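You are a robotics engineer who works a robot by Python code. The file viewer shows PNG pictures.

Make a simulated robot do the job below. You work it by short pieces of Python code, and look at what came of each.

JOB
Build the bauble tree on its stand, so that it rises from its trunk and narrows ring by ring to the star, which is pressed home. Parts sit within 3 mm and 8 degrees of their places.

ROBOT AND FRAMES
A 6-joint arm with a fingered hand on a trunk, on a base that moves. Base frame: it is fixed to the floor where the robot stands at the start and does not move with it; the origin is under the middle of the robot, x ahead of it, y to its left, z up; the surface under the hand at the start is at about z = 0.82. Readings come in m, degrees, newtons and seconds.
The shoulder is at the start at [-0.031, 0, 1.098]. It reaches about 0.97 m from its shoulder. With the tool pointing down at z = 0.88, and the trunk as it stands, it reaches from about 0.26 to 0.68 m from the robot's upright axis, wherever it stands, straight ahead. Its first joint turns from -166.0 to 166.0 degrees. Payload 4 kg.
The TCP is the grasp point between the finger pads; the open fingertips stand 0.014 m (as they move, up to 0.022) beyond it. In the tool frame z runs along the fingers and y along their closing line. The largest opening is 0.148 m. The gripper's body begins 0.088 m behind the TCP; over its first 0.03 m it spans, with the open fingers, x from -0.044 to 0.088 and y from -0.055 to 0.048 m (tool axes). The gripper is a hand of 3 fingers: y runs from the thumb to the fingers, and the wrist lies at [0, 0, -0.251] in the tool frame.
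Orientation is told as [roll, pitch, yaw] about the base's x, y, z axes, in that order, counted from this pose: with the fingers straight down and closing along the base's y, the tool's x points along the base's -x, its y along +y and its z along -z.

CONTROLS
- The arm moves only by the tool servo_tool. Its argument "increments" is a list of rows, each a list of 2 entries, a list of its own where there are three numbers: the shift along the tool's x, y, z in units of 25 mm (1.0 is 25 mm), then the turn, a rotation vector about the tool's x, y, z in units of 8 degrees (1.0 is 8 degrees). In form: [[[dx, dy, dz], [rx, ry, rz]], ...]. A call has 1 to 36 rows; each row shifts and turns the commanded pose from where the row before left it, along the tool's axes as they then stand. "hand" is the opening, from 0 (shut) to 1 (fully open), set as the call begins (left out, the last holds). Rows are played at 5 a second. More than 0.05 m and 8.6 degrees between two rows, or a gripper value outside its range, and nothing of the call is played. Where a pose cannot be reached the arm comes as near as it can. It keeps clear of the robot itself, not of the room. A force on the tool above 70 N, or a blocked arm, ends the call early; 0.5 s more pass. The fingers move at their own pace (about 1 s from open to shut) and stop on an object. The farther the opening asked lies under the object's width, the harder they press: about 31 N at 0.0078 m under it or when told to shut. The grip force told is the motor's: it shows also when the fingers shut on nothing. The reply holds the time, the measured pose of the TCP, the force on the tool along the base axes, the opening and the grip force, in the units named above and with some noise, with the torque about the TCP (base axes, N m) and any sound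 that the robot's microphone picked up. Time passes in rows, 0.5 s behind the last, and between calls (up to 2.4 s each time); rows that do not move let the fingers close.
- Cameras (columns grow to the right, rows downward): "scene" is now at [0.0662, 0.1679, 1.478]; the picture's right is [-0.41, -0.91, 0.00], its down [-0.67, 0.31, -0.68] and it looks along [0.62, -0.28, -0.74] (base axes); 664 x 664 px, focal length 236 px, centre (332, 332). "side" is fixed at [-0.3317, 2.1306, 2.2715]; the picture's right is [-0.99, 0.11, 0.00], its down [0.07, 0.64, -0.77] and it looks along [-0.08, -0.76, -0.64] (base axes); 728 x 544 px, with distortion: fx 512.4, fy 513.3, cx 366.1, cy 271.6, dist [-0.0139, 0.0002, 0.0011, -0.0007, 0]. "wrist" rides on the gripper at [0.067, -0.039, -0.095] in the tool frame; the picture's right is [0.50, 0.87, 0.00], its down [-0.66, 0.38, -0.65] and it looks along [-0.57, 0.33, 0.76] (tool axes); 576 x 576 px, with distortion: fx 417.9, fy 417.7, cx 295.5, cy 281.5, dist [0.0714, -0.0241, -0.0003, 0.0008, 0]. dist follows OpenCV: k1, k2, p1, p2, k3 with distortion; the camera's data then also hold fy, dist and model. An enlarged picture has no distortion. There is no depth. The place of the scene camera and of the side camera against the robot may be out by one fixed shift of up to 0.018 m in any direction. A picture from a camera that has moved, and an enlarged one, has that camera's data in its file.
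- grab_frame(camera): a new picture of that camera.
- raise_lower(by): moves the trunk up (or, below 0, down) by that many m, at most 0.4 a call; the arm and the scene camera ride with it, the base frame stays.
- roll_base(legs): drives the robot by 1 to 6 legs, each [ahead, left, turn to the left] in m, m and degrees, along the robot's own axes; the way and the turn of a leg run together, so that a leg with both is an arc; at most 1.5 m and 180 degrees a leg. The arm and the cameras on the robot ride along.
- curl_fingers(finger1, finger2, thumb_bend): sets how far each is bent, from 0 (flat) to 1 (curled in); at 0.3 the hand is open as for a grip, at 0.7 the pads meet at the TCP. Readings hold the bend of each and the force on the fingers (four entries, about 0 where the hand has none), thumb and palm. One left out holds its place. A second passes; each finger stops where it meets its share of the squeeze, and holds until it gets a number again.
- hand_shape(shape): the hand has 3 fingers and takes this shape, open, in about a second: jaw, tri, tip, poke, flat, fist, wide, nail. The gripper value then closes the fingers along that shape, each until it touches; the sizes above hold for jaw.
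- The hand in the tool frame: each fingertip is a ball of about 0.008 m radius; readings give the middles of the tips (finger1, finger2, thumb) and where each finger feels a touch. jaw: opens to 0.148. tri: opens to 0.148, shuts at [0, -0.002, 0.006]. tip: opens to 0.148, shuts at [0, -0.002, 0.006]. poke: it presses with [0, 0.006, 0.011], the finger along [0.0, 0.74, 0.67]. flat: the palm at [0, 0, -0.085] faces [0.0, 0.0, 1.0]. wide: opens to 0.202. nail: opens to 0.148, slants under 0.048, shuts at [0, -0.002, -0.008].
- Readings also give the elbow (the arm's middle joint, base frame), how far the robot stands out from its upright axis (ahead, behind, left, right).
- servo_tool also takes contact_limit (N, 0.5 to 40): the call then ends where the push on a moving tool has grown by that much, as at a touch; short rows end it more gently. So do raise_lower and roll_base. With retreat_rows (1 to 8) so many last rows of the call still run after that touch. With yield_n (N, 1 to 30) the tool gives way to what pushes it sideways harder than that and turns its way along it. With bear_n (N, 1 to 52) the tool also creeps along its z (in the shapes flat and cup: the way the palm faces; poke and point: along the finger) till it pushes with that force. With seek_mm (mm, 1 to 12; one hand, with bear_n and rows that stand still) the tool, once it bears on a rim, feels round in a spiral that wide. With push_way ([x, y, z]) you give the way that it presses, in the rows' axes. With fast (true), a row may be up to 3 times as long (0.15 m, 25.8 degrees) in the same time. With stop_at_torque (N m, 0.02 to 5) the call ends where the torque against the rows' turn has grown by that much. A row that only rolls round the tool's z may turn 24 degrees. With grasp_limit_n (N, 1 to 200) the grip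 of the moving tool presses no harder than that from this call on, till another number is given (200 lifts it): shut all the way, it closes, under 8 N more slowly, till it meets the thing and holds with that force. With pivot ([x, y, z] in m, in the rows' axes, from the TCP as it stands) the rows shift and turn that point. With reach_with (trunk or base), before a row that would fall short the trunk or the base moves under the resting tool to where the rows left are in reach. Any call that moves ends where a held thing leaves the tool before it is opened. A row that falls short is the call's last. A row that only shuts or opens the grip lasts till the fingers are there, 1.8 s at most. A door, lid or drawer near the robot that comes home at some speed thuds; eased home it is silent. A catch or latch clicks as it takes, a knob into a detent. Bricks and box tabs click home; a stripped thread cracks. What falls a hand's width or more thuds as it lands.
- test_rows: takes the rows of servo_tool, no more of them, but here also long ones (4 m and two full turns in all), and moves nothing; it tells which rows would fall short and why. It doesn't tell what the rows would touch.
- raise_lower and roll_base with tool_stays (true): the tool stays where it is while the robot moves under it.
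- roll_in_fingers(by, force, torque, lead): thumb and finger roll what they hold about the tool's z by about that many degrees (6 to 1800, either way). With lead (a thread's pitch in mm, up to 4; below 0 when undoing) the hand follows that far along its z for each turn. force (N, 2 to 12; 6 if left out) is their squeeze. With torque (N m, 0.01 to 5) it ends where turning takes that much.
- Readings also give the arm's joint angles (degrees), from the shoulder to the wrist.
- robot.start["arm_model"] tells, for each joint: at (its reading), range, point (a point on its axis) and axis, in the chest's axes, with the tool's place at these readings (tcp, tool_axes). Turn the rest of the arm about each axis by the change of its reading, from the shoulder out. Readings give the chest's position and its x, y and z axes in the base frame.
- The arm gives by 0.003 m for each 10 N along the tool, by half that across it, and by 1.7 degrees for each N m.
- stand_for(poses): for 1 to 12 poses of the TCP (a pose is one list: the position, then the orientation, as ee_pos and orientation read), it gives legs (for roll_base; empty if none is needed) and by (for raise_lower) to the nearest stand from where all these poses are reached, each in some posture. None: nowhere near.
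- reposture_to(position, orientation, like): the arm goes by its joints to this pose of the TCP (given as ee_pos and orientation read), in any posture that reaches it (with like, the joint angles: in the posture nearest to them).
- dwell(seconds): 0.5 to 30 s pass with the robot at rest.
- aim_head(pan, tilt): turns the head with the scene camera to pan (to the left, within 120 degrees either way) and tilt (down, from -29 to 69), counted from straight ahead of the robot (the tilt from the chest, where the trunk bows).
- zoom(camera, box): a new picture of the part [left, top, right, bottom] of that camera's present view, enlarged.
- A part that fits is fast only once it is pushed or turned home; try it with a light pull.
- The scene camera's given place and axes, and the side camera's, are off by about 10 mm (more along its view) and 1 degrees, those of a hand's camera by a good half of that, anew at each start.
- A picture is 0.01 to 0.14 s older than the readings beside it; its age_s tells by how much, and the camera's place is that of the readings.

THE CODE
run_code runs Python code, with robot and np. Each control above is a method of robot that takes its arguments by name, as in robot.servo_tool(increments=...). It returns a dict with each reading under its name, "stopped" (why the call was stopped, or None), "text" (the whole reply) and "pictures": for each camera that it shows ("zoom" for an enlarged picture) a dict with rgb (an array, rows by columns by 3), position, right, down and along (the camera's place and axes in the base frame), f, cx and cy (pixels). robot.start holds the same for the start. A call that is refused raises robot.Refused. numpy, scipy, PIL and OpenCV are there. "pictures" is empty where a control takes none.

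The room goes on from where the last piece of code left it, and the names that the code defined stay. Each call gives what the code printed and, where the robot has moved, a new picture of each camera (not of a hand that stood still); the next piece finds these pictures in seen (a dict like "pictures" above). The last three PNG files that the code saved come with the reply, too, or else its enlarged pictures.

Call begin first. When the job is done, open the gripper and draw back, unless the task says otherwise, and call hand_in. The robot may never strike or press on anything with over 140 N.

Request:
begin()

```text
The code runs in /workdir/runs/start0.
time_s: 0.0
ee_pos: [0.3785, -0.1325, 1.1363]
orientation: [0.0, 0.1, 0.0]
force: [-0.5, -0.4, 0.4]
ft_torque: [-0.03, -0.04, 0.03]
opening: 0.1479
gripper_force: 0.1
shape: jaw
bend: [0.3, 0.3, 0.3]
finger forces: [0.0, 0.0, 0.0, 0.0, 0.0, 0.0]
fingertips: [[0.0712, 0.0409, 0.0062], [-0.0708, 0.0408, 0.0062], [0.0, -0.0822, 0.0054]]
joint angles: [20.3, -0.2, 0.0, 101.0, 3.2, 70.9, -111.1]
elbow: [0.0618, -0.0169, 1.4638]
trunk travel left (down, up): [-0.25, 0.067]
robot x, y, heading: [-0.0009, -0.0027, 0.1]
stands out: [0.46, 0.293, 0.357, 0.26]
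chest position: [-0.0604, -0.0012, 1.1035]
chest axes: [[0.988, 0.0, -0.1541], [0.0, 1.0, 0.0], [0.1541, 0.0, 0.988]]
head pan, tilt: [-24.5, 47.5]
at 0 s; pictures: scene, wrist, side
```

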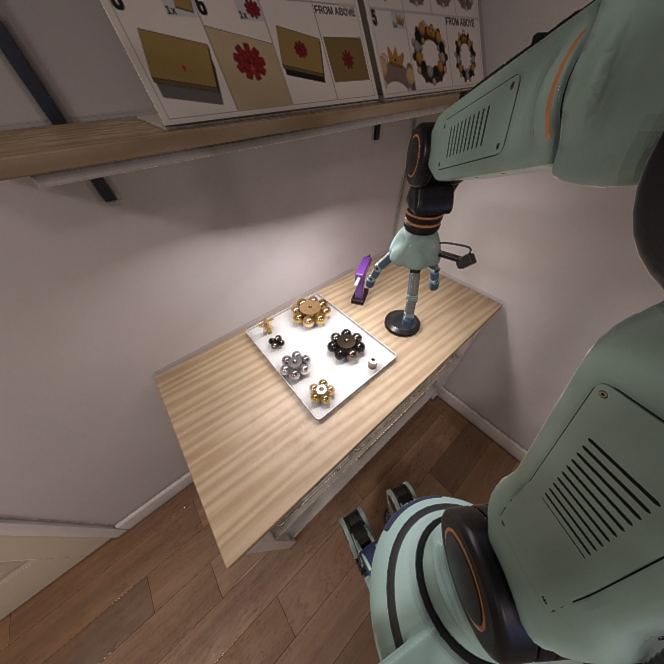

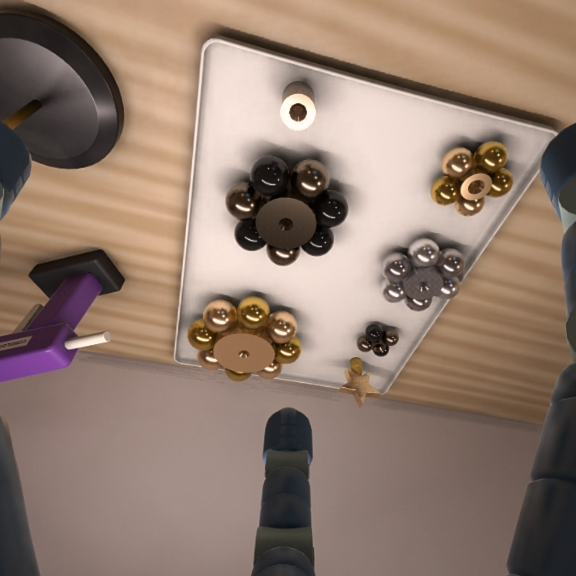

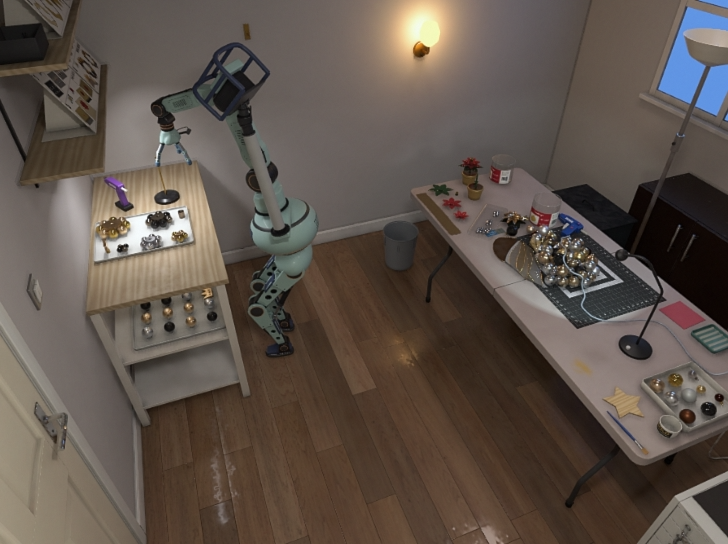

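```python
import json
print(robot.start.keys())
print(robot.start['arm_model'])
for k,v in robot.start['pictures'].items():
    print(k,{a:b for a,b in v.items() if a!='rgb'})
from PIL import Image
def save(p,name): Image.fromarray(np.asarray(p['rgb']).astype(np.uint8)).save(name)
r=robot.zoom(camera='scene',box=[235,280,405,430]); save(r['pictures']['zoom'],'a.png')
r=robot.zoom(camera='side',box=[85,150,215,270]); save(r['pictures']['zoom'],'b.png')
r=robot.zoom(camera='scene',box=[100,0,500,140]); save(r['pictures']['zoom'],'c.png')
print({a:b for a,b in r['pictures']['zoom'].items() if a!='rgb'}, r['pictures']['zoom']['rgb'].shape)
```

```text
dict_keys(['stopped', 'text', 'time_s', 'ee_pos', 'orientation', 'force', 'ft_torque', 'opening', 'gripper_force', 'shape', 'bend', 'finger forces', 'fingertips', 'joint angles', 'elbow', 'trunk travel left (down, up)', 'robot x, y, heading', 'stands out', 'chest position', 'chest axes', 'head pan, tilt', 'pictures', 'arm_model'])
{'at': [20.26, -0.22, 0.0, 101.02, 3.23, 70.91, -111.1], 'range': [[-164.0, 164.0], [-84.0, 118.0], [0.0, 0.0], [2.0, 147.0], [-164.0, 164.0], [-115.0, 115.0], [-172.0, 172.0]], 'point': [[0.03, 0.0, -0.1675], [0.03, 0.0, 0.0], [0.0296, 0.0002, 0.1123], [0.0643, -0.0127, 0.3745], [0.1729, -0.0528, 0.3912], [0.3895, -0.1327, 0.3471], [0.4002, -0.1327, 0.278]], 'axis': [[0.0, 0.0, -1.0], [0.3464, 0.9381, 0.0], [0.0, 0.0, 0.0], [0.3464, 0.9381, 0.0], [0.9215, -0.3402, -0.1874], [0.3557, 0.933, 0.0553], [0.1539, -0.0001, -0.9881]], 'slides': [False, False, False, False, False, False, False], 'tcp': [0.428, -0.1327, 0.0994], 'tool_axes': [[-0.9881, -0.0001, -0.1539], [0.0, 1.0, -0.0001], [0.1539, -0.0001, -0.9881]]}
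scene {'position': array([0.0662, 0.1679, 1.478 ]), 'right': array([-0.4143, -0.9101,  0.    ]), 'down': array([-0.6708,  0.3054, -0.6759]), 'along': array([ 0.6151, -0.2801, -0.737 ]), 'f': 236.0, 'cx': 332.0, 'cy': 332.0, 'age_s': 0.07}
wrist {'position': array([ 0.3112, -0.1718,  1.2299]), 'right': array([-5.007e-01,  8.657e-01,  3.000e-04]), 'down': array([0.6549, 0.3785, 0.6541]), 'along': array([ 0.5661,  0.3277, -0.7564]), 'f': 417.9, 'cx': 295.5, 'cy': 281.5, 'fy': 417.7, 'dist': array([ 0.0714, -0.0241, -0.0003,  0.0008,  0.    ]), 'model': 'radial', 'age_s': 0.08}
side {'position': array([-0.3317,  2.1306,  2.2715]), 'right': array([-0.9944,  0.1053,  0.    ]), 'down': array([ 0.0675,  0.6375, -0.7675]), 'along': array([-0.0808, -0.7632, -0.641 ]), 'f': 512.4, 'cx': 366.1, 'cy': 271.6, 'fy': 513.3, 'dist': array([-0.0139,  0.0002,  0.0011, -0.0007,  0.    ]), 'model': 'radial', 'age_s': 0.085}
{'position': array([0.0662, 0.1679, 1.478 ]), 'right': array([-0.4143, -0.9101,  0.    ]), 'down': array([-0.6708,  0.3054, -0.6759]), 'along': array([ 0.6151, -0.2801, -0.737 ]), 'f': 391.7, 'cx': 385.1, 'cy': 551.1, 'age_s': 0.07} (664, 664, 3)
at 0 s; pictures: a.png, b.png, c.png
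```

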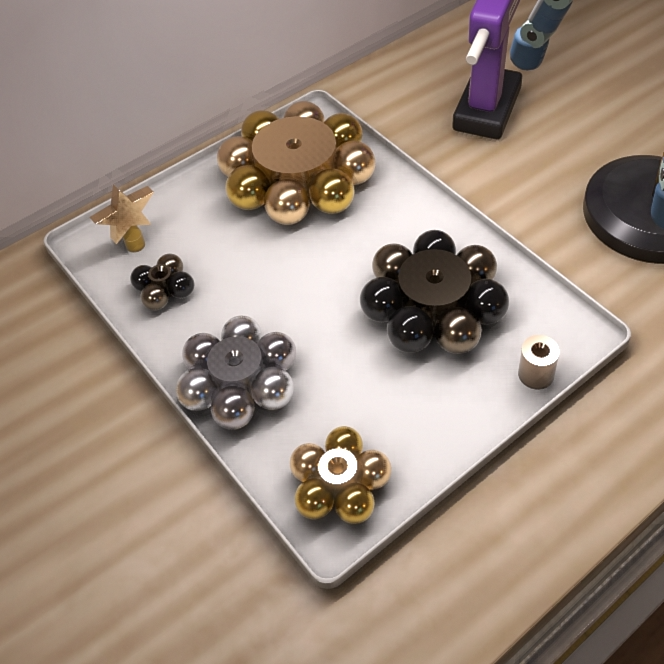

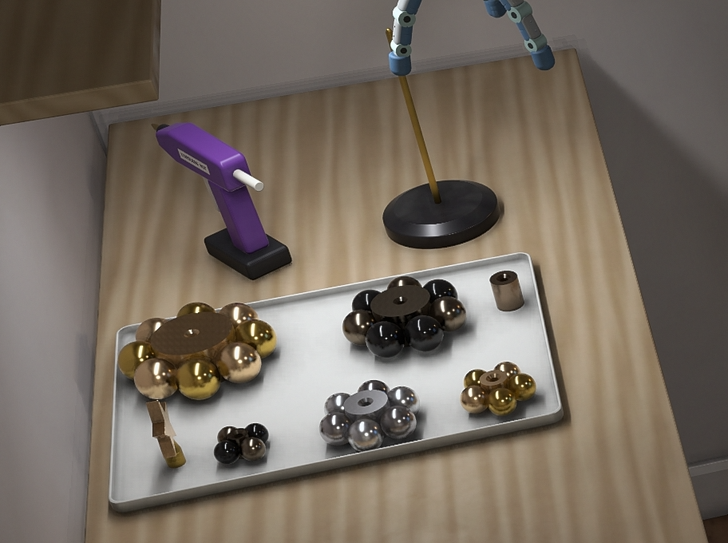

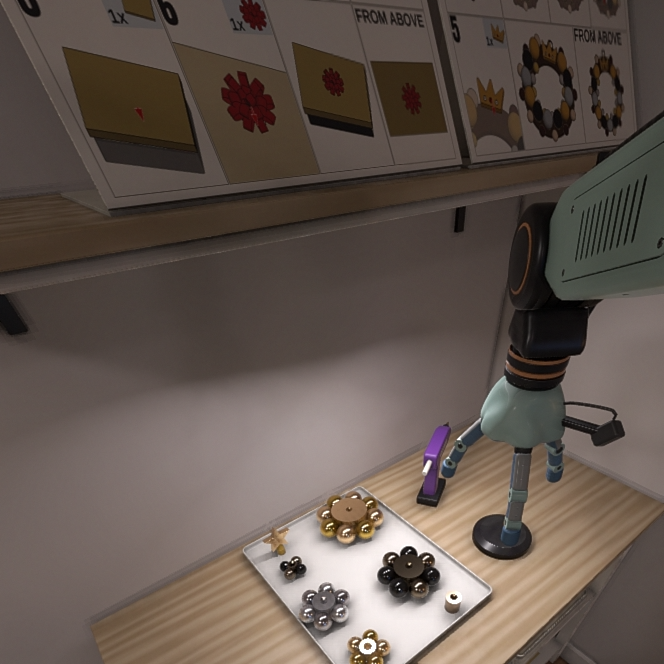

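```python
r=robot.aim_head(pan=-10,tilt=-5)
print(r['text'])
r=robot.grab_frame(camera='scene'); save(r['pictures']['scene'],'a.png')
r=robot.zoom(camera='scene',box=[130,130,530,400]); save(r['pictures']['zoom'],'b.png')
```

```text
time_s: 1.6
ee_pos: [0.3785, -0.1325, 1.1363]
orientation: [0.0, 0.1, 0.0]
force: [-0.5, -0.6, -0.5]
ft_torque: [0.01, -0.02, -0.02]
opening: 0.1479
gripper_force: 0.1
shape: jaw
bend: [0.3, 0.3, 0.3]
finger forces: [0.0, 0.0, 0.0, 0.0, 0.0, 0.1]
fingertips: [[0.0712, 0.0409, 0.0062], [-0.0708, 0.0408, 0.0062], [0.0, -0.0822, 0.0054]]
joint angles: [20.3, -0.2, 0.0, 101.0, 3.2, 70.9, -111.1]
elbow: [0.0618, -0.0169, 1.4638]
trunk travel left (down, up): [-0.25, 0.067]
robot x, y, heading: [-0.0009, -0.0027, 0.1]
stands out: [0.46, 0.293, 0.35, 0.26]
chest position: [-0.0604, -0.0012, 1.1035]
chest axes: [[0.988, 0.0, -0.1541], [0.0, 1.0, 0.0], [0.1541, 0.0, 0.988]]
head pan, tilt: [-9.9, -5.0]
at 2 s; pictures: scene, wrist, side, a.png, b.png
```

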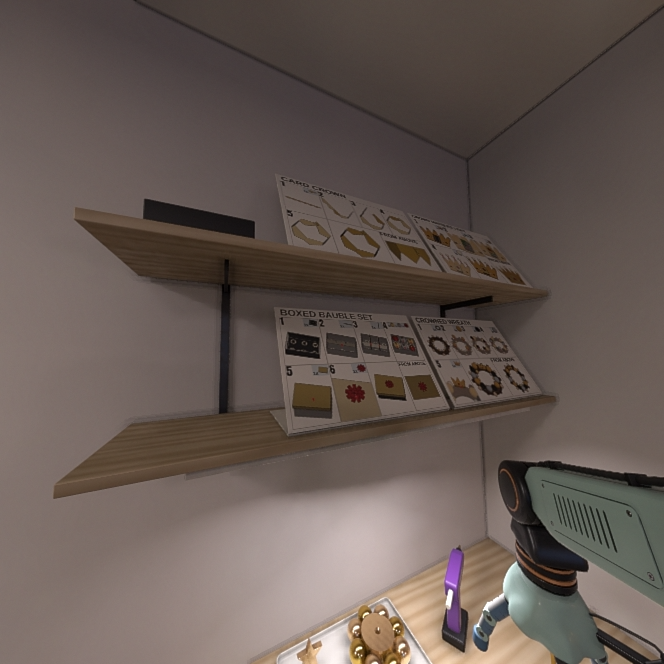

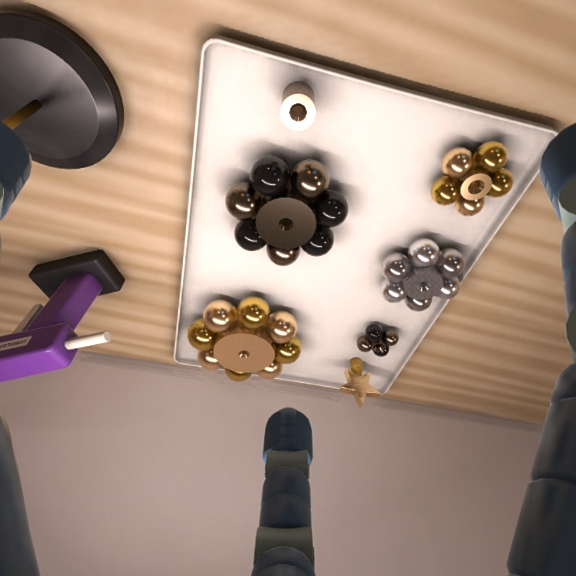

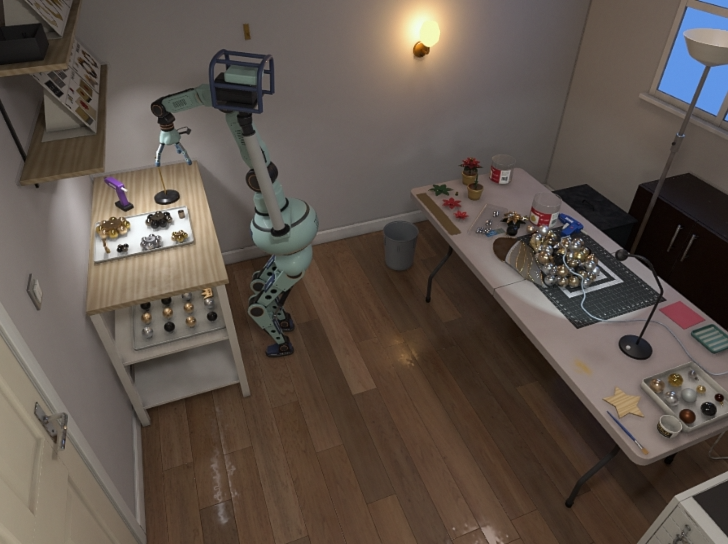

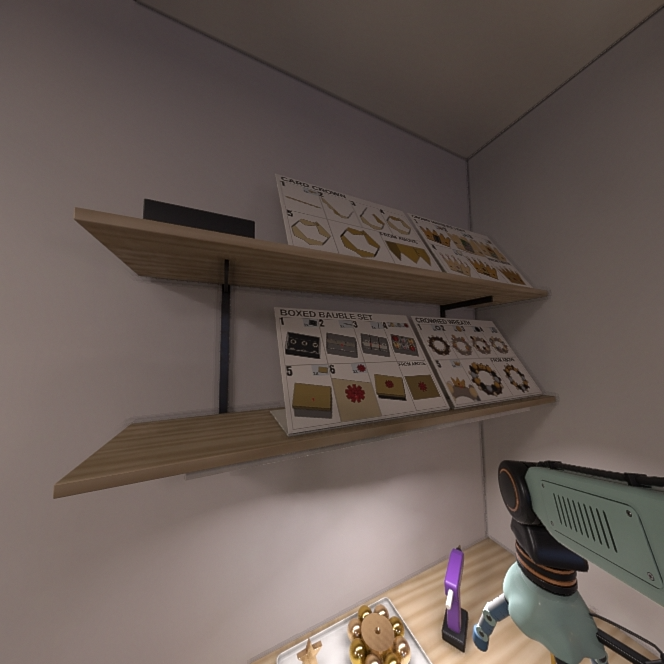

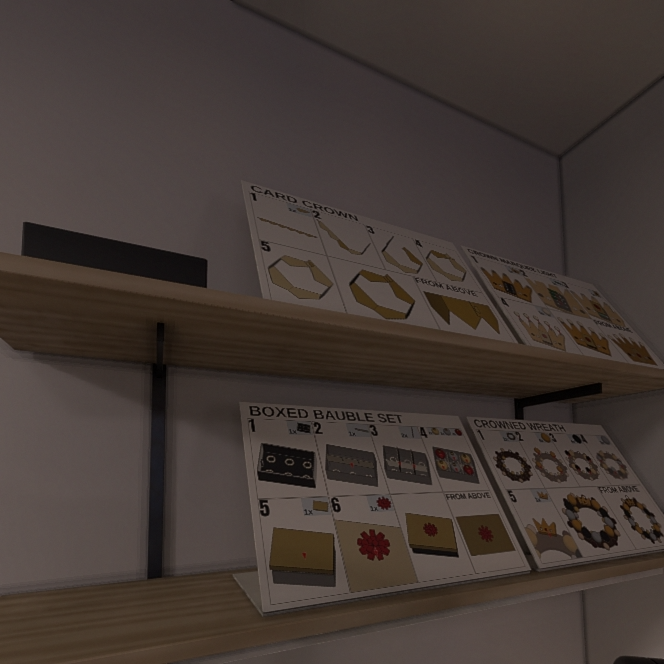

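```python
from scipy.spatial.transform import Rotation as Rot
import cv2
R0=np.diag([-1.,1,-1])
def Rof(o): return Rot.from_euler('xyz',o,degrees=True).as_matrix()@R0
def oof(R): return Rot.from_matrix(R@R0.T).as_euler('xyz',degrees=True)
def ray(p,u,v):
    f=p['f']; fy=p.get('fy',f)
    if 'dist' in p:
        K=np.array([[f,0,p['cx']],[0,fy,p['cy']],[0,0,1]])
        x,y=cv2.undistortPoints(np.array([[[u,v]]],float),K,np.array(p['dist']))[0,0]
    else: x,y=(u-p['cx'])/f,(v-p['cy'])/fy
    d=np.array(p['right'])*x+np.array(p['down'])*y+np.array(p['along'])
    return np.array(p['position']),d/np.linalg.norm(d)
def proj(p,X):
    X=np.atleast_2d(X)-np.array(p['position'])
    c=np.stack([X@p['right'],X@p['down'],X@p['along']],1)
    f=p['f']; fy=p.get('fy',f)
    K=np.array([[f,0,p['cx']],[0,fy,p['cy']],[0,0,1]])
    uv,_=cv2.projectPoints(c,np.zeros(3),np.zeros(3),K,np.array(p.get('dist',np.zeros(5)),float))
    return uv[:,0,:]
def onz(p,u,v,z):
    o,d=ray(p,u,v); return o+d*(z-o[2])/d[2]
def tri(rays):
    A=np.zeros((3,3));b=np.zeros(3)
    for o,d in rays:
        M=np.eye(3)-np.outer(d,d);A+=M;b+=M@o
    X=np.linalg.solve(A,b)
    return X,[np.linalg.norm(np.cross(X-o,d)) for o,d in rays]
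r=robot.aim_head(pan=-18,tilt=45)
P={}
def z(cam,box,name):
    r=robot.zoom(camera=cam,box=box); p=r['pictures']['zoom']; save(p,name+'.png'); P[name]=p; return p
z('wrist',[160,60,400,300],'w1')
z('wrist',[330,130,530,420],'w2')
z('side',[130,130,210,240],'s1')
np.set_printoptions(precision=4,suppress=True)
pw=robot.start['pictures']['wrist']; ps=robot.start['pictures']['scene']
for n,a,b in [('trunk',(298,111),(373.3,360)),('r7',(285,224),(346.3,340.7)),('r8',(244,354),(310,306.8)),('r6',(424,287),(295,361.6)),('r5',(476,186),(321.5,389.3))]:
    print(n,tri([ray(pw,*a),ray(ps,*b)]))
```

```text
trunk (array([ 0.4014, -0.1163,  0.8991]), [np.float64(0.006849502678111259), np.float64(0.0068495026781113895)])
r7 (array([ 0.4948, -0.0756,  0.9056]), [np.float64(0.0032225199248579065), np.float64(0.003222519924857878)])
r8 (array([ 0.6863, -0.0272,  0.9069]), [np.float64(0.0019956748166409448), np.float64(0.001995674816640799)])
r6 (array([0.4982, 0.0973, 0.8896]), [np.float64(0.004372101806425074), np.float64(0.0043721018064248884)])
r5 (array([0.3845, 0.0598, 0.8817]), [np.float64(0.006367397787448344), np.float64(0.006367397787448497)])
at 3 s; pictures: scene, wrist, side, w1.png, w2.png, s1.png
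```

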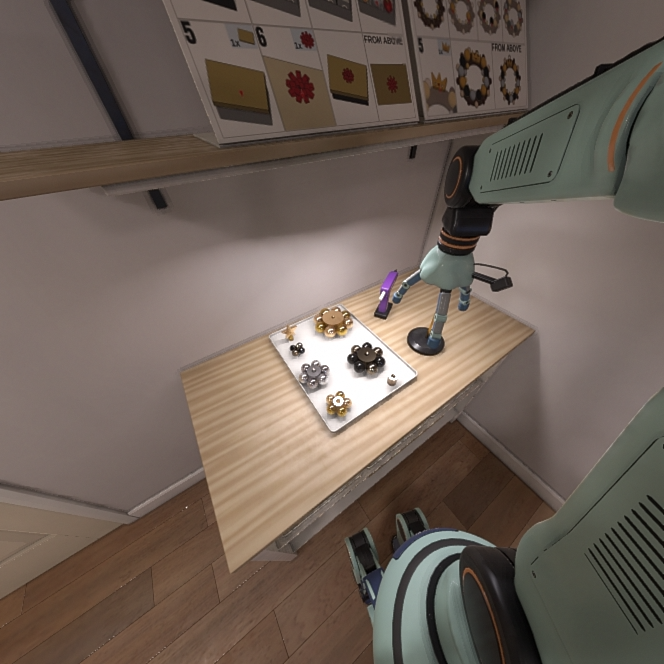

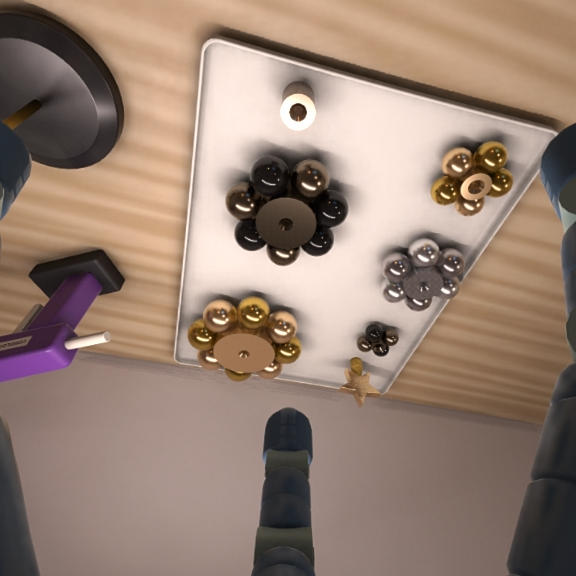

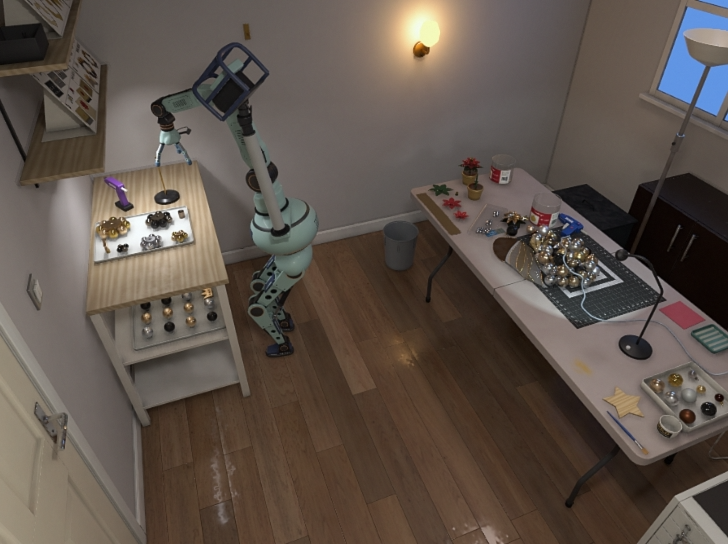

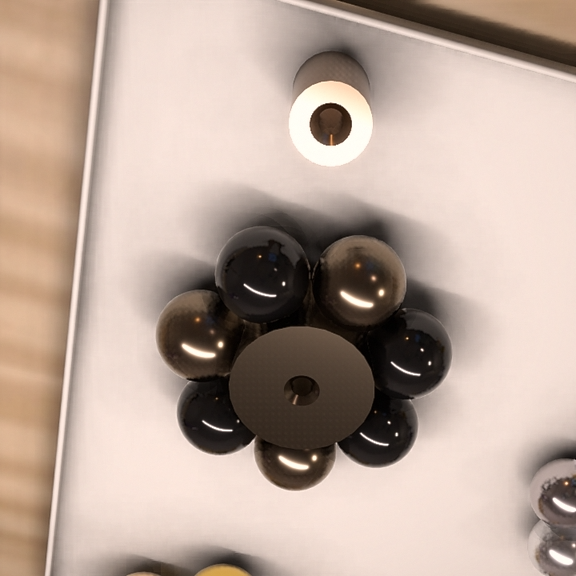

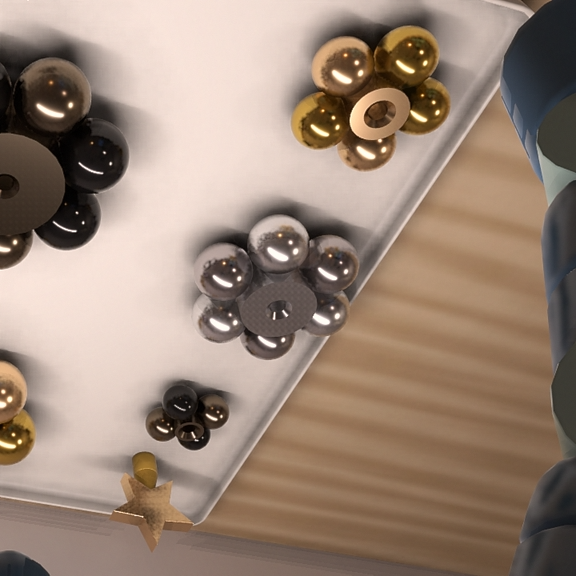

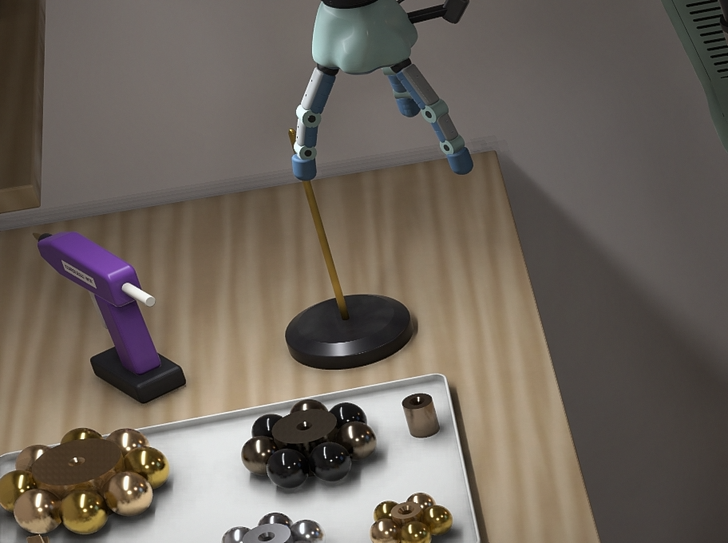

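```python
pside=robot.start['pictures']['side']
Xb,_=tri([ray(pw,38,104),ray(P['s1'],345,318)]);print('rod base',Xb,_)
o,d=ray(P['s1'],292,130)
t=np.dot(Xb[:2]-o[:2],d[:2])/np.dot(d[:2],d[:2]);print('rod top',o+t*d)
# shelf corner
pc=seen['scene']
r=robot.aim_head(pan=-10,tilt=-5); pc=robot.grab_frame(camera='scene')['pictures']['scene']
print('shelf corner',tri([ray(pc,55,487),ray(pside,104,168)]))
print('shelf corner far',tri([ray(pc,556,396),ray(pside,106,64)]))
r=robot.aim_head(pan=-18,tilt=45)
ps=robot.start['pictures']['scene']
print('table corners',onz(ps,226,567,.82),onz(ps,502,306,.82),onz(ps,153,377,.82))
print('gun',tri([ray(ps,368,256),ray(pside,104,180)]))
S={'r':r}
def cur():
    r=S['r']; return np.array(r['ee_pos']),Rof(r['orientation'])
def rows_to(p0,Ra,p1,Rb,step=0.02,rstep=6,n=None):
    rv=Rot.from_matrix(Ra.T@Rb).as_rotvec(degrees=True)
    if n is None: n=max(1,int(np.ceil(max(np.linalg.norm(p1-p0)/step,np.linalg.norm(rv)/rstep)-1e-9)))
    rows=[];R=Ra.copy();dR=Rot.from_rotvec(rv/n,degrees=True).as_matrix()
    for i in range(n):
        rows.append([list(map(float,R.T@(p1-p0)/n/0.025)),list(map(float,rv/n/8))]);R=R@dR
    return rows
def brief(r):
    print('t',r['time_s'],'pos',r['ee_pos'],'ori',r['orientation'],'F',r['force'],'T',r['ft_torque'],'open',r['opening'],'gf',r['gripper_force'],'stop',r['stopped'])
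    known=('time_s','ee_pos','orientation','force','ft_torque','opening','gripper_force','shape','bend','finger forces','fingertips','joint angles','elbow','trunk travel','robot x','stands out','chest','head pan')
    for l in r['text'].split('\n'):
        if not l.startswith(known): print('   >>',l)
def servo(rows,quiet=False,**kw):
    for i in range(0,len(rows),36):
        r=robot.servo_tool(increments=rows[i:i+36],**kw);S['r']=r
        if r['stopped']: break
    if not quiet or r['stopped']: brief(r)
    return r
def move(p=None,R=None,step=0.02,rstep=6,n=None,**kw):
    p0,Ra=cur()
    p=p0 if p is None else np.array(p,float); R=Ra if R is None else (Rof(R) if np.shape(R)==(3,) else R)
    return servo(rows_to(p0,Ra,p,R,step,rstep,n),**kw)
def test(p,R):
    p0,Ra=cur(); R=Rof(R) if np.shape(R)==(3,) else R
    return robot.test_rows(increments=rows_to(p0,Ra,np.array(p,float),R,0.04,8)[:36])['text']
print(test([0.38,0.0,1.12],[0,0,0]))
```

```text
rod base [ 0.4895 -0.2876  0.8741] [np.float64(0.02445524165117118), np.float64(0.024455241651171383)]
rod top [ 0.4691 -0.2943  1.0779]
shelf corner (array([0.4133, 0.4507, 1.4247]), [np.float64(0.015474390525933426), np.float64(0.015474390525933721)])
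shelf corner far (array([ 0.6615, -0.5564,  1.4591]), [np.float64(0.007100787403170496), np.float64(0.00710078740317035)])
table corners [0.1284 0.3699 0.82  ] [ 0.4541 -0.7948  0.82  ] [0.6752 0.5239 0.82  ]
gun (array([ 0.7637, -0.3012,  0.9809]), [np.float64(0.02234324890449186), np.float64(0.022343248904491717)])
every row is in reach
fingertips at the last pose, as now bent (base frame): [[0.308, 0.041, 1.113], [0.45, 0.041, 1.113], [0.379, -0.082, 1.113]]
at 6 s; pictures: scene, wrist, side
```

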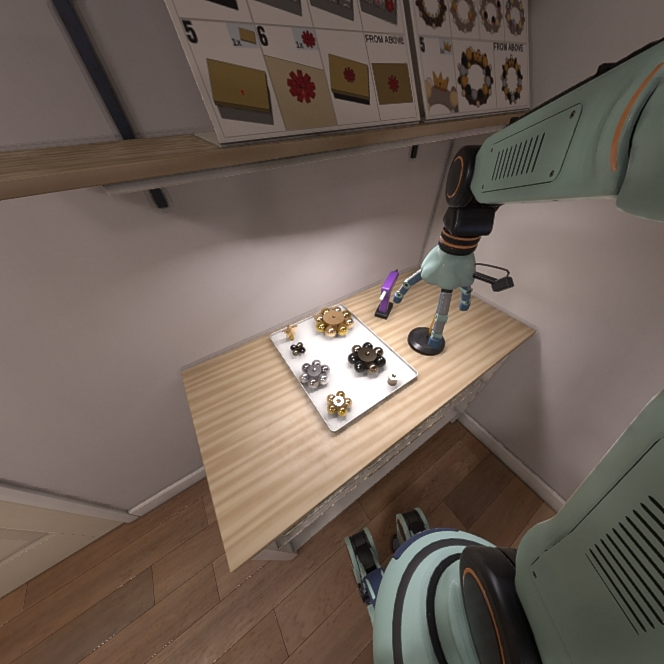

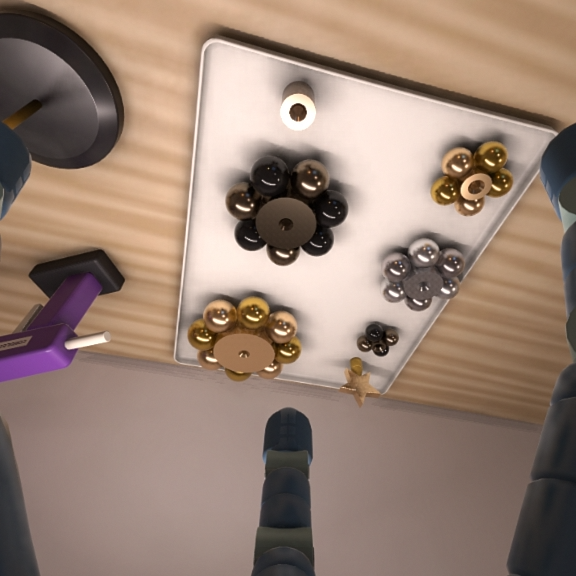

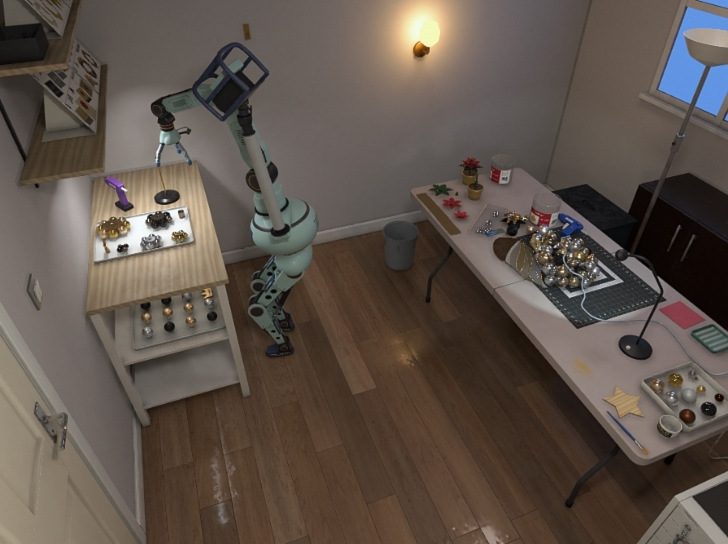

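```python
V={}
def snap(name,cam='wrist'):
    r=robot.grab_frame(camera=cam); p=r['pictures'][cam]; p=dict(p); p['tcp']=np.array(r['ee_pos']); p['R']=Rof(r['orientation']); V[name]=p; save(p,name+'.png'); return p
snap('v0')
move([0.36,-0.10,1.12],[0,0,-80]); robot.dwell(seconds=0.5); snap('v1')
move([0.38,0.08,1.06],[0,0,-80]); robot.dwell(seconds=0.5); snap('v2')
move([0.42,0.03,1.02],[0,0,-30]); robot.dwell(seconds=0.5); snap('v3')
print(S['r']['text'])
```

```text
Traceback (most recent call last):
  File "code5", line 4, in <module>
    snap('v0')
    ~~~~^^^^^^
  File "code5", line 3, in snap
    r=robot.grab_frame(camera=cam); p=r['pictures'][cam]; p=dict(p); p['tcp']=np.array(r['ee_pos']); p['R']=Rof(r['orientation']); V[name]=p; save(p,name+'.png'); return p
                                                                                       ~^^^^^^^^^^
KeyError: 'ee_pos'
at 6 s; pictures: none, as the robot has not moved
```

```python
def snap(name,cam='wrist',wait=0.5):
    if wait: S['r']=robot.dwell(seconds=wait)
    r=robot.grab_frame(camera=cam); p=dict(r['pictures'][cam]); p['tcp'],p['R']=cur(); V[name]=p; save(p,name+'.png'); return p
snap('v0')
move([0.36,-0.10,1.12],[0,0,-80]); snap('v1')
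move([0.38,0.08,1.06],[0,0,-80]);  snap('v2')
move([0.42,0.03,1.02],[0,0,-30]);  snap('v3')
print(S['r']['text'])
```

```text
t 10.0 pos [0.3587, -0.1, 1.1189] ori [0.1, -0.2, -80.0] F [0.3, -0.5, -0.2] T [0.0, -0.01, -0.02] open 0.1479 gf 0.0 stop None
   >> joints allow a turn about the tool's z of: [200.0, -140.0]
t 12.9 pos [0.3813, 0.079, 1.0591] ori [0.0, -0.3, -79.9] F [0.0, 0.3, 0.5] T [-0.02, -0.02, 0.01] open 0.1479 gf 0.0 stop None
   >> joints allow a turn about the tool's z of: [170.0, -170.0]
t 15.6 pos [0.4193, 0.0322, 1.0187] ori [0.3, 0.2, -30.4] F [0.2, -0.7, 0.9] T [0.0, -0.02, 0.03] open 0.1479 gf 0.1 stop None
   >> joints allow a turn about the tool's z of: [220.0, -110.0]
time_s: 16.1
ee_pos: [0.4189, 0.0323, 1.0189]
orientation: [0.3, 0.2, -30.5]
force: [-0.3, -0.7, 0.3]
mean force: [0.05, 0.35, 0.05]
ft_torque: [0.01, 0.0, 0.01]
opening: 0.1479
gripper_force: 0.1
shape: jaw
bend: [0.3, 0.3, 0.3]
finger forces: [0.0, 0.0, 0.0, 0.0, 0.0, 0.0]
fingertips: [[0.0712, 0.0409, 0.0062], [-0.0708, 0.0408, 0.0062], [0.0, -0.0822, 0.0054]]
joint angles: [-4.2, 8.8, 0.0, 108.4, -0.4, 53.9, -55.1]
elbow: [0.1203, 0.0072, 1.4439]
trunk travel left (down, up): [-0.25, 0.067]
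robot x, y, heading: [-0.0009, -0.0027, 0.1]
stands out: [0.51, 0.293, 0.355, 0.26]
chest position: [-0.0604, -0.0012, 1.1035]
chest axes: [[0.988, 0.0, -0.1542], [0.0, 1.0, 0.0], [0.1542, 0.0, 0.988]]
head pan, tilt: [-17.9, 45.0]
at 16 s; pictures: scene, wrist, side, v1.png, v2.png, v3.png
```

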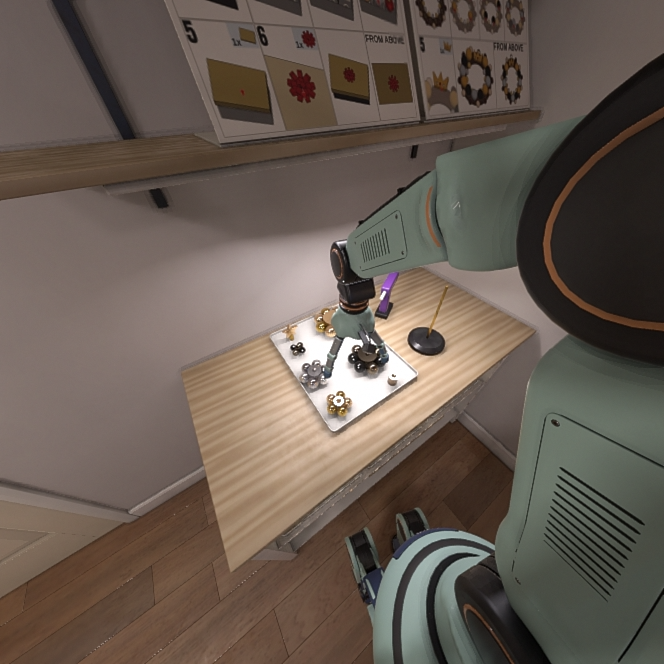

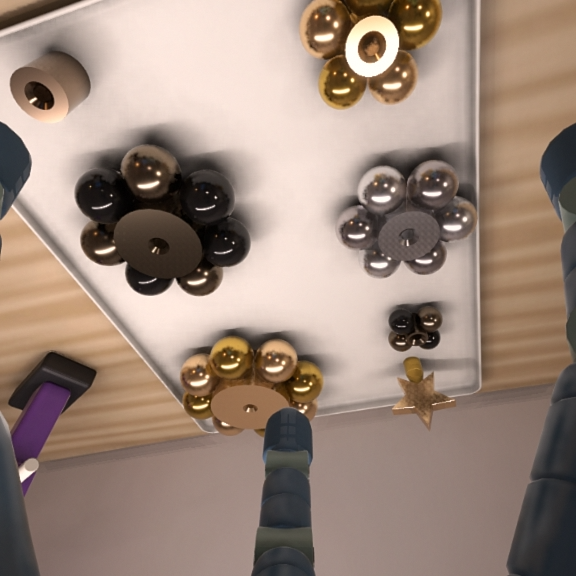

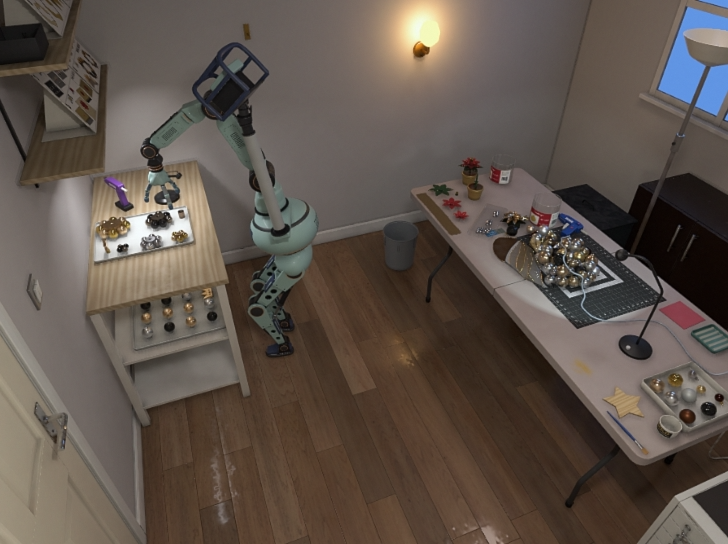

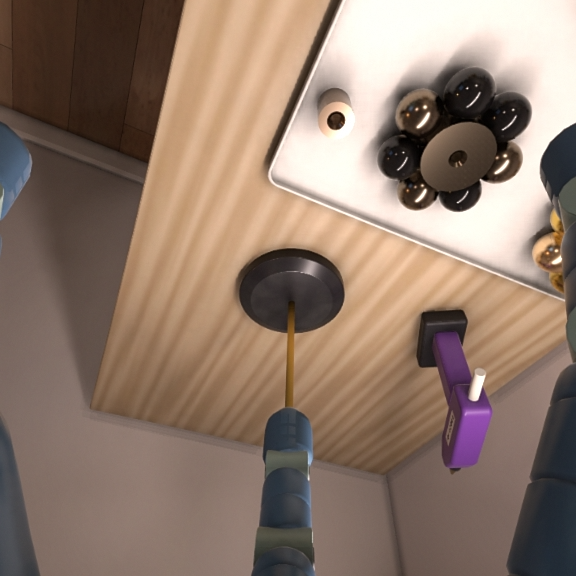

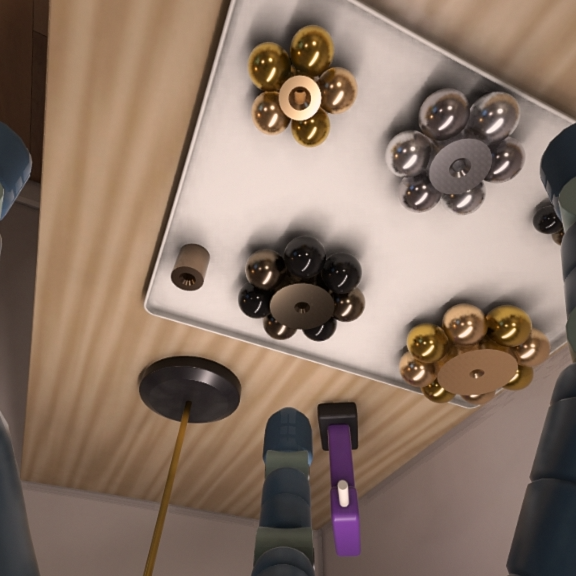

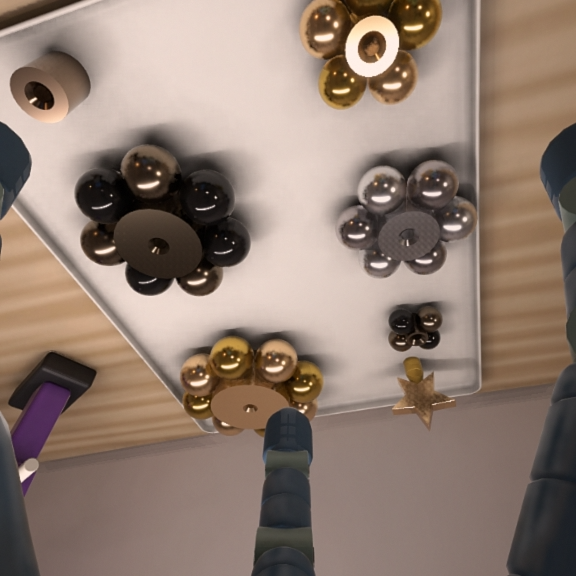

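```python
move([0.42,-0.02,1.0],[0,0,30]); snap('v4')
move([0.52,0.12,0.99],[0,0,-40]);  snap('v5')
move([0.50,0.02,1.02],[0,0,-160]);  snap('v6')
```

```text
t 18.8 pos [0.42, -0.021, 1.0021] ori [-0.1, 0.2, 30.4] F [-0.1, 0.7, -0.2] T [-0.02, 0.0, 0.03] open 0.1479 gf 0.0 stop None
   >> joints allow a turn about the tool's z of: [290.0, -50.0]
t 22.2 pos [0.52, 0.1192, 0.9912] ori [0.1, 0.0, -40.1] F [0.1, 0.0, -1.0] T [0.02, -0.01, -0.02] open 0.1479 gf 0.0 stop None
   >> joints allow a turn about the tool's z of: [200.0, -130.0]
t 27.1 pos [0.4991, 0.0202, 1.0175] ori [0.0, 0.1, -159.8] F [-0.7, -0.1, 0.8] T [0.02, 0.03, 0.02] open 0.1479 gf 0.1 stop None
   >> joints allow a turn about the tool's z of: [100.0, -240.0]
at 28 s; pictures: scene, wrist, side, v4.png, v5.png, v6.png
```

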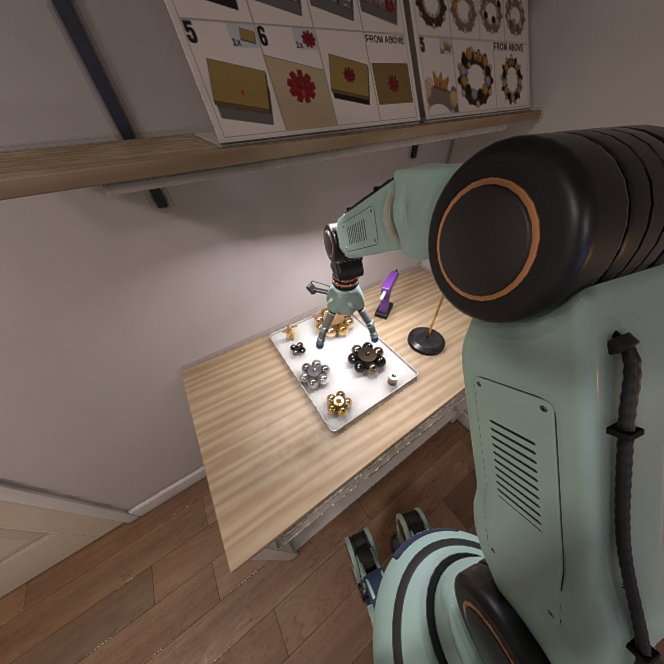

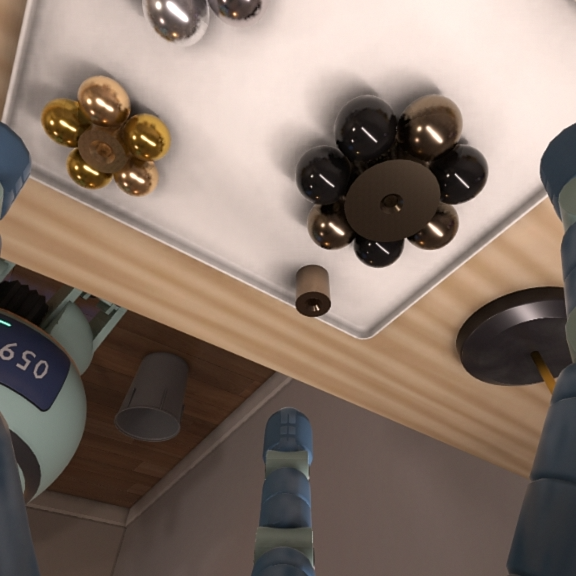

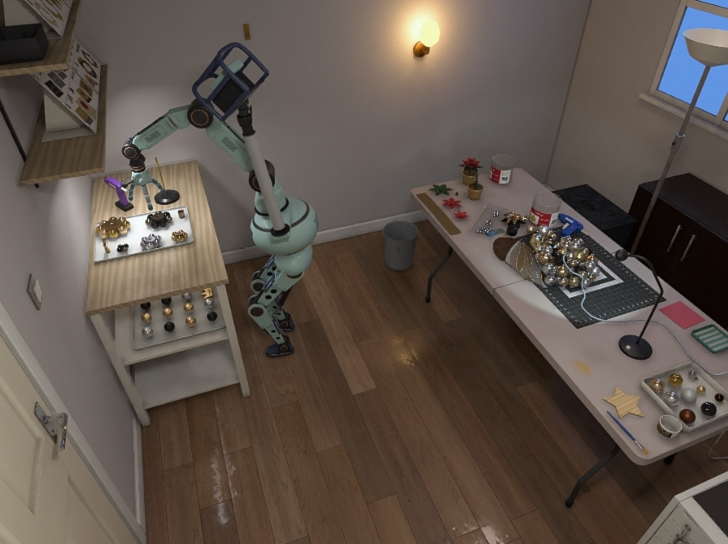

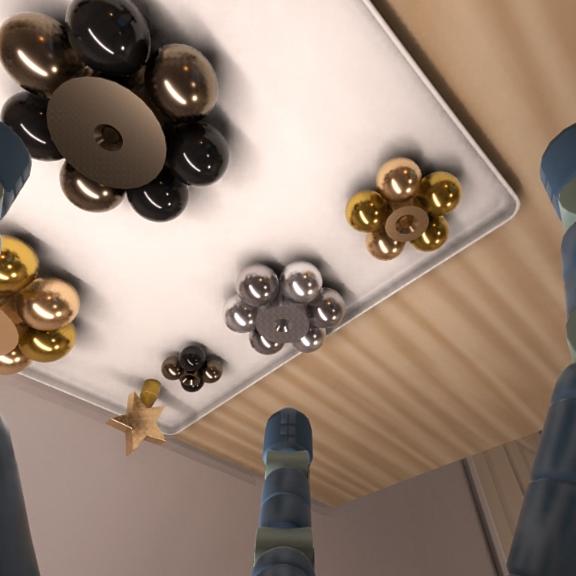

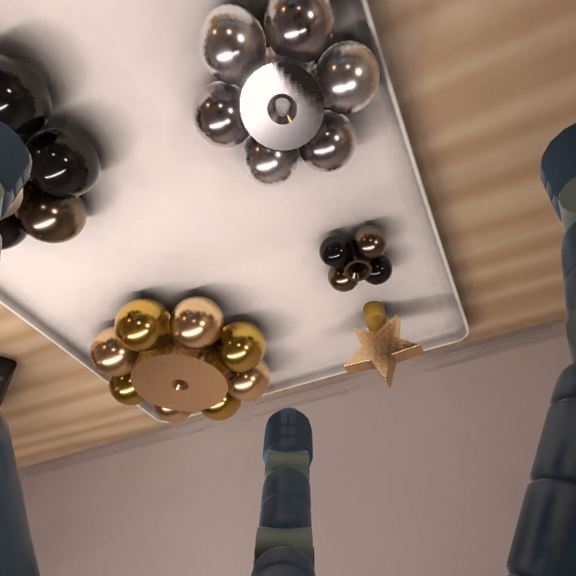

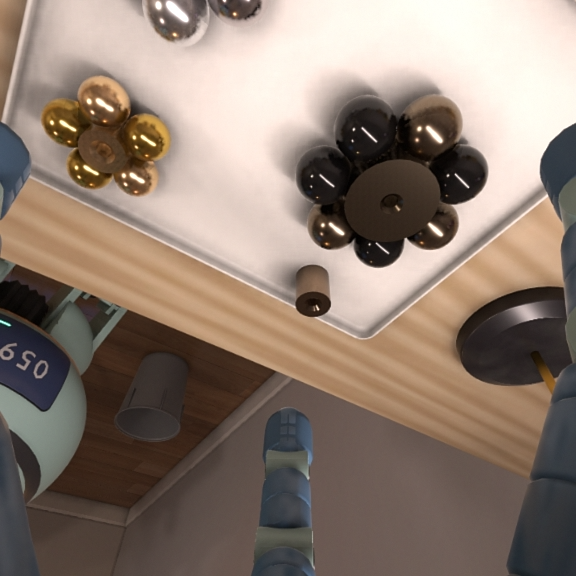

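```python
from scipy.optimize import least_squares
obs={'v0':{'trunk':(298,111.5),'r7':(285.5,224.5),'r8':(244,354.5),'r6':(424,287),'r5':(476,186.5),'rb':(38,104)},
'v1':{'trunk':(336,121),'r7':(458,158.5),'rb':(291,302)},
'v2':{'r5':(299.5,97.5),'r6':(460.5,167),'trunk':(188,279),'r7':(302,307),'r8':(477.5,373.5),'rb':(187,403)},
'v3':{'trunk':(38.5,95),'r5':(372,46),'r7':(158,246),'r6':(408,237),'r8':(250,408),'r4':(416,339)},
'v4':{'r7':(108,137),'r5':(406.5,223),'r6':(282,325)},
'v5':{'r6':(282,108),'r8':(180,385),'r4':(357.5,270)},
'v6':{'r5':(103,151),'r7':(392,203),'trunk':(313.5,305),'rb':(535,354)}}
def corr(p,c):
    q=dict(p); A=np.stack([p['right'],p['down'],p['along']],1)
    U,_,Vt=np.linalg.svd(A);A=U@Vt
    q['position']=np.array(p['position'])+A@c[:3]
    B=A@Rot.from_rotvec(c[3:6]).as_matrix()
    q['right'],q['down'],q['along']=B[:,0],B[:,1],B[:,2]
    return q
names=sorted({n for o in obs.values() for n in o})
X0={n:tri([ray(V[v],*o[n]) for v,o in obs.items() if n in o])[0] for n in names}
def res(x):
    c=x[:6];out=[]
    for v,o in obs.items():
        q=corr(V[v],c)
        for n,uv in o.items():
            i=names.index(n); out+=list(proj(q,x[6+3*i:9+3*i])[0]-uv)
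    return np.r_[out,c[:3]/0.006*0.7,c[3:]/0.01*0.7]
s=least_squares(res,np.r_[np.zeros(6),np.concatenate([X0[n] for n in names])],x_scale=0.01)
CW=s.x[:6];print(CW[:3],np.degrees(CW[3:]),'rms',np.sqrt(np.mean(s.fun[:-6]**2)))
X={n:s.x[6+3*i:9+3*i] for i,n in enumerate(names)}
for n in names: print(n,X[n],X0[n])
print(np.round(s.fun[:-6].reshape(-1,2),1).tolist())
cov=np.linalg.inv(s.jac.T@s.jac)*0.5; print(np.sqrt(np.diag(cov)))
for v in V:
    p=V[v]; print(v,p['R'].T@(p['position']-p['tcp']),p['R'].T@p['along'])
```

```text
[ 0.0032 -0.0071 -0.0045] [-0.1809 -0.3693 -0.5116] rms 0.6965835970760959
r4 [0.6341 0.1461 0.85  ] [0.6382 0.1433 0.8552]
r5 [0.3896 0.0756 0.856 ] [0.3933 0.0723 0.8698]
r6 [0.5102 0.116  0.8613] [0.5118 0.1128 0.8716]
r7 [ 0.5135 -0.0652  0.8673] [ 0.5115 -0.0642  0.8791]
r8 [ 0.7203 -0.0144  0.8698] [ 0.7177 -0.0149  0.8765]
rb [ 0.5273 -0.3047  0.8485] [ 0.5236 -0.2974  0.8595]
trunk [ 0.4132 -0.1103  0.8621] [ 0.4153 -0.1085  0.8721]
[[0.5, 0.6], [1.2, -0.3], [-0.1, -0.8], [-0.0, -1.2], [0.3, -0.1], [0.3, -0.7], [-0.1, 0.1], [-0.6, 0.0], [0.2, 0.7], [-0.1, 1.5], [-0.7, 1.3], [-1.4, 0.9], [-0.6, 1.3], [-0.7, 0.7], [0.5, 0.6], [0.1, -0.3], [-0.4, -1.2], [0.6, -0.8], [1.1, -1.3], [0.8, -0.0], [0.6, -1.1], [-0.7, 0.3], [-0.3, 0.4], [-0.1, 0.5], [0.5, 0.7], [0.3, 0.3], [-0.4, 0.9], [-0.5, -1.1], [0.1, -0.5], [0.4, -1.1], [-0.2, -0.2]]
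[0.0006 0.0039 0.0045 0.0021 0.0017 0.0018 0.0021 0.0006 0.0063 0.0003
 0.0003 0.006  0.0004 0.0003 0.0061 0.0003 0.0003 0.006  0.0013 0.0007
 0.0061 0.0007 0.0008 0.0061 0.0003 0.0004 0.006 ]
v0 [ 0.0675 -0.0393 -0.0935] [-0.5674  0.3277  0.7555]
v1 [ 0.0679 -0.0375 -0.0953] [-0.5633  0.3271  0.7586]
v2 [ 0.069 -0.038 -0.094] [-0.5671  0.3269  0.756 ]
v3 [ 0.066  -0.0375 -0.096 ] [-0.5662  0.3258  0.757 ]
v4 [ 0.0665 -0.0392 -0.0941] [-0.5658  0.3271  0.7569]
v5 [ 0.0667 -0.0373 -0.0936] [-0.5665  0.3255  0.7572]
v6 [ 0.0682 -0.0385 -0.0947] [-0.5677  0.3265  0.7558]
at 28 s; pictures: none, as the robot has not moved
```

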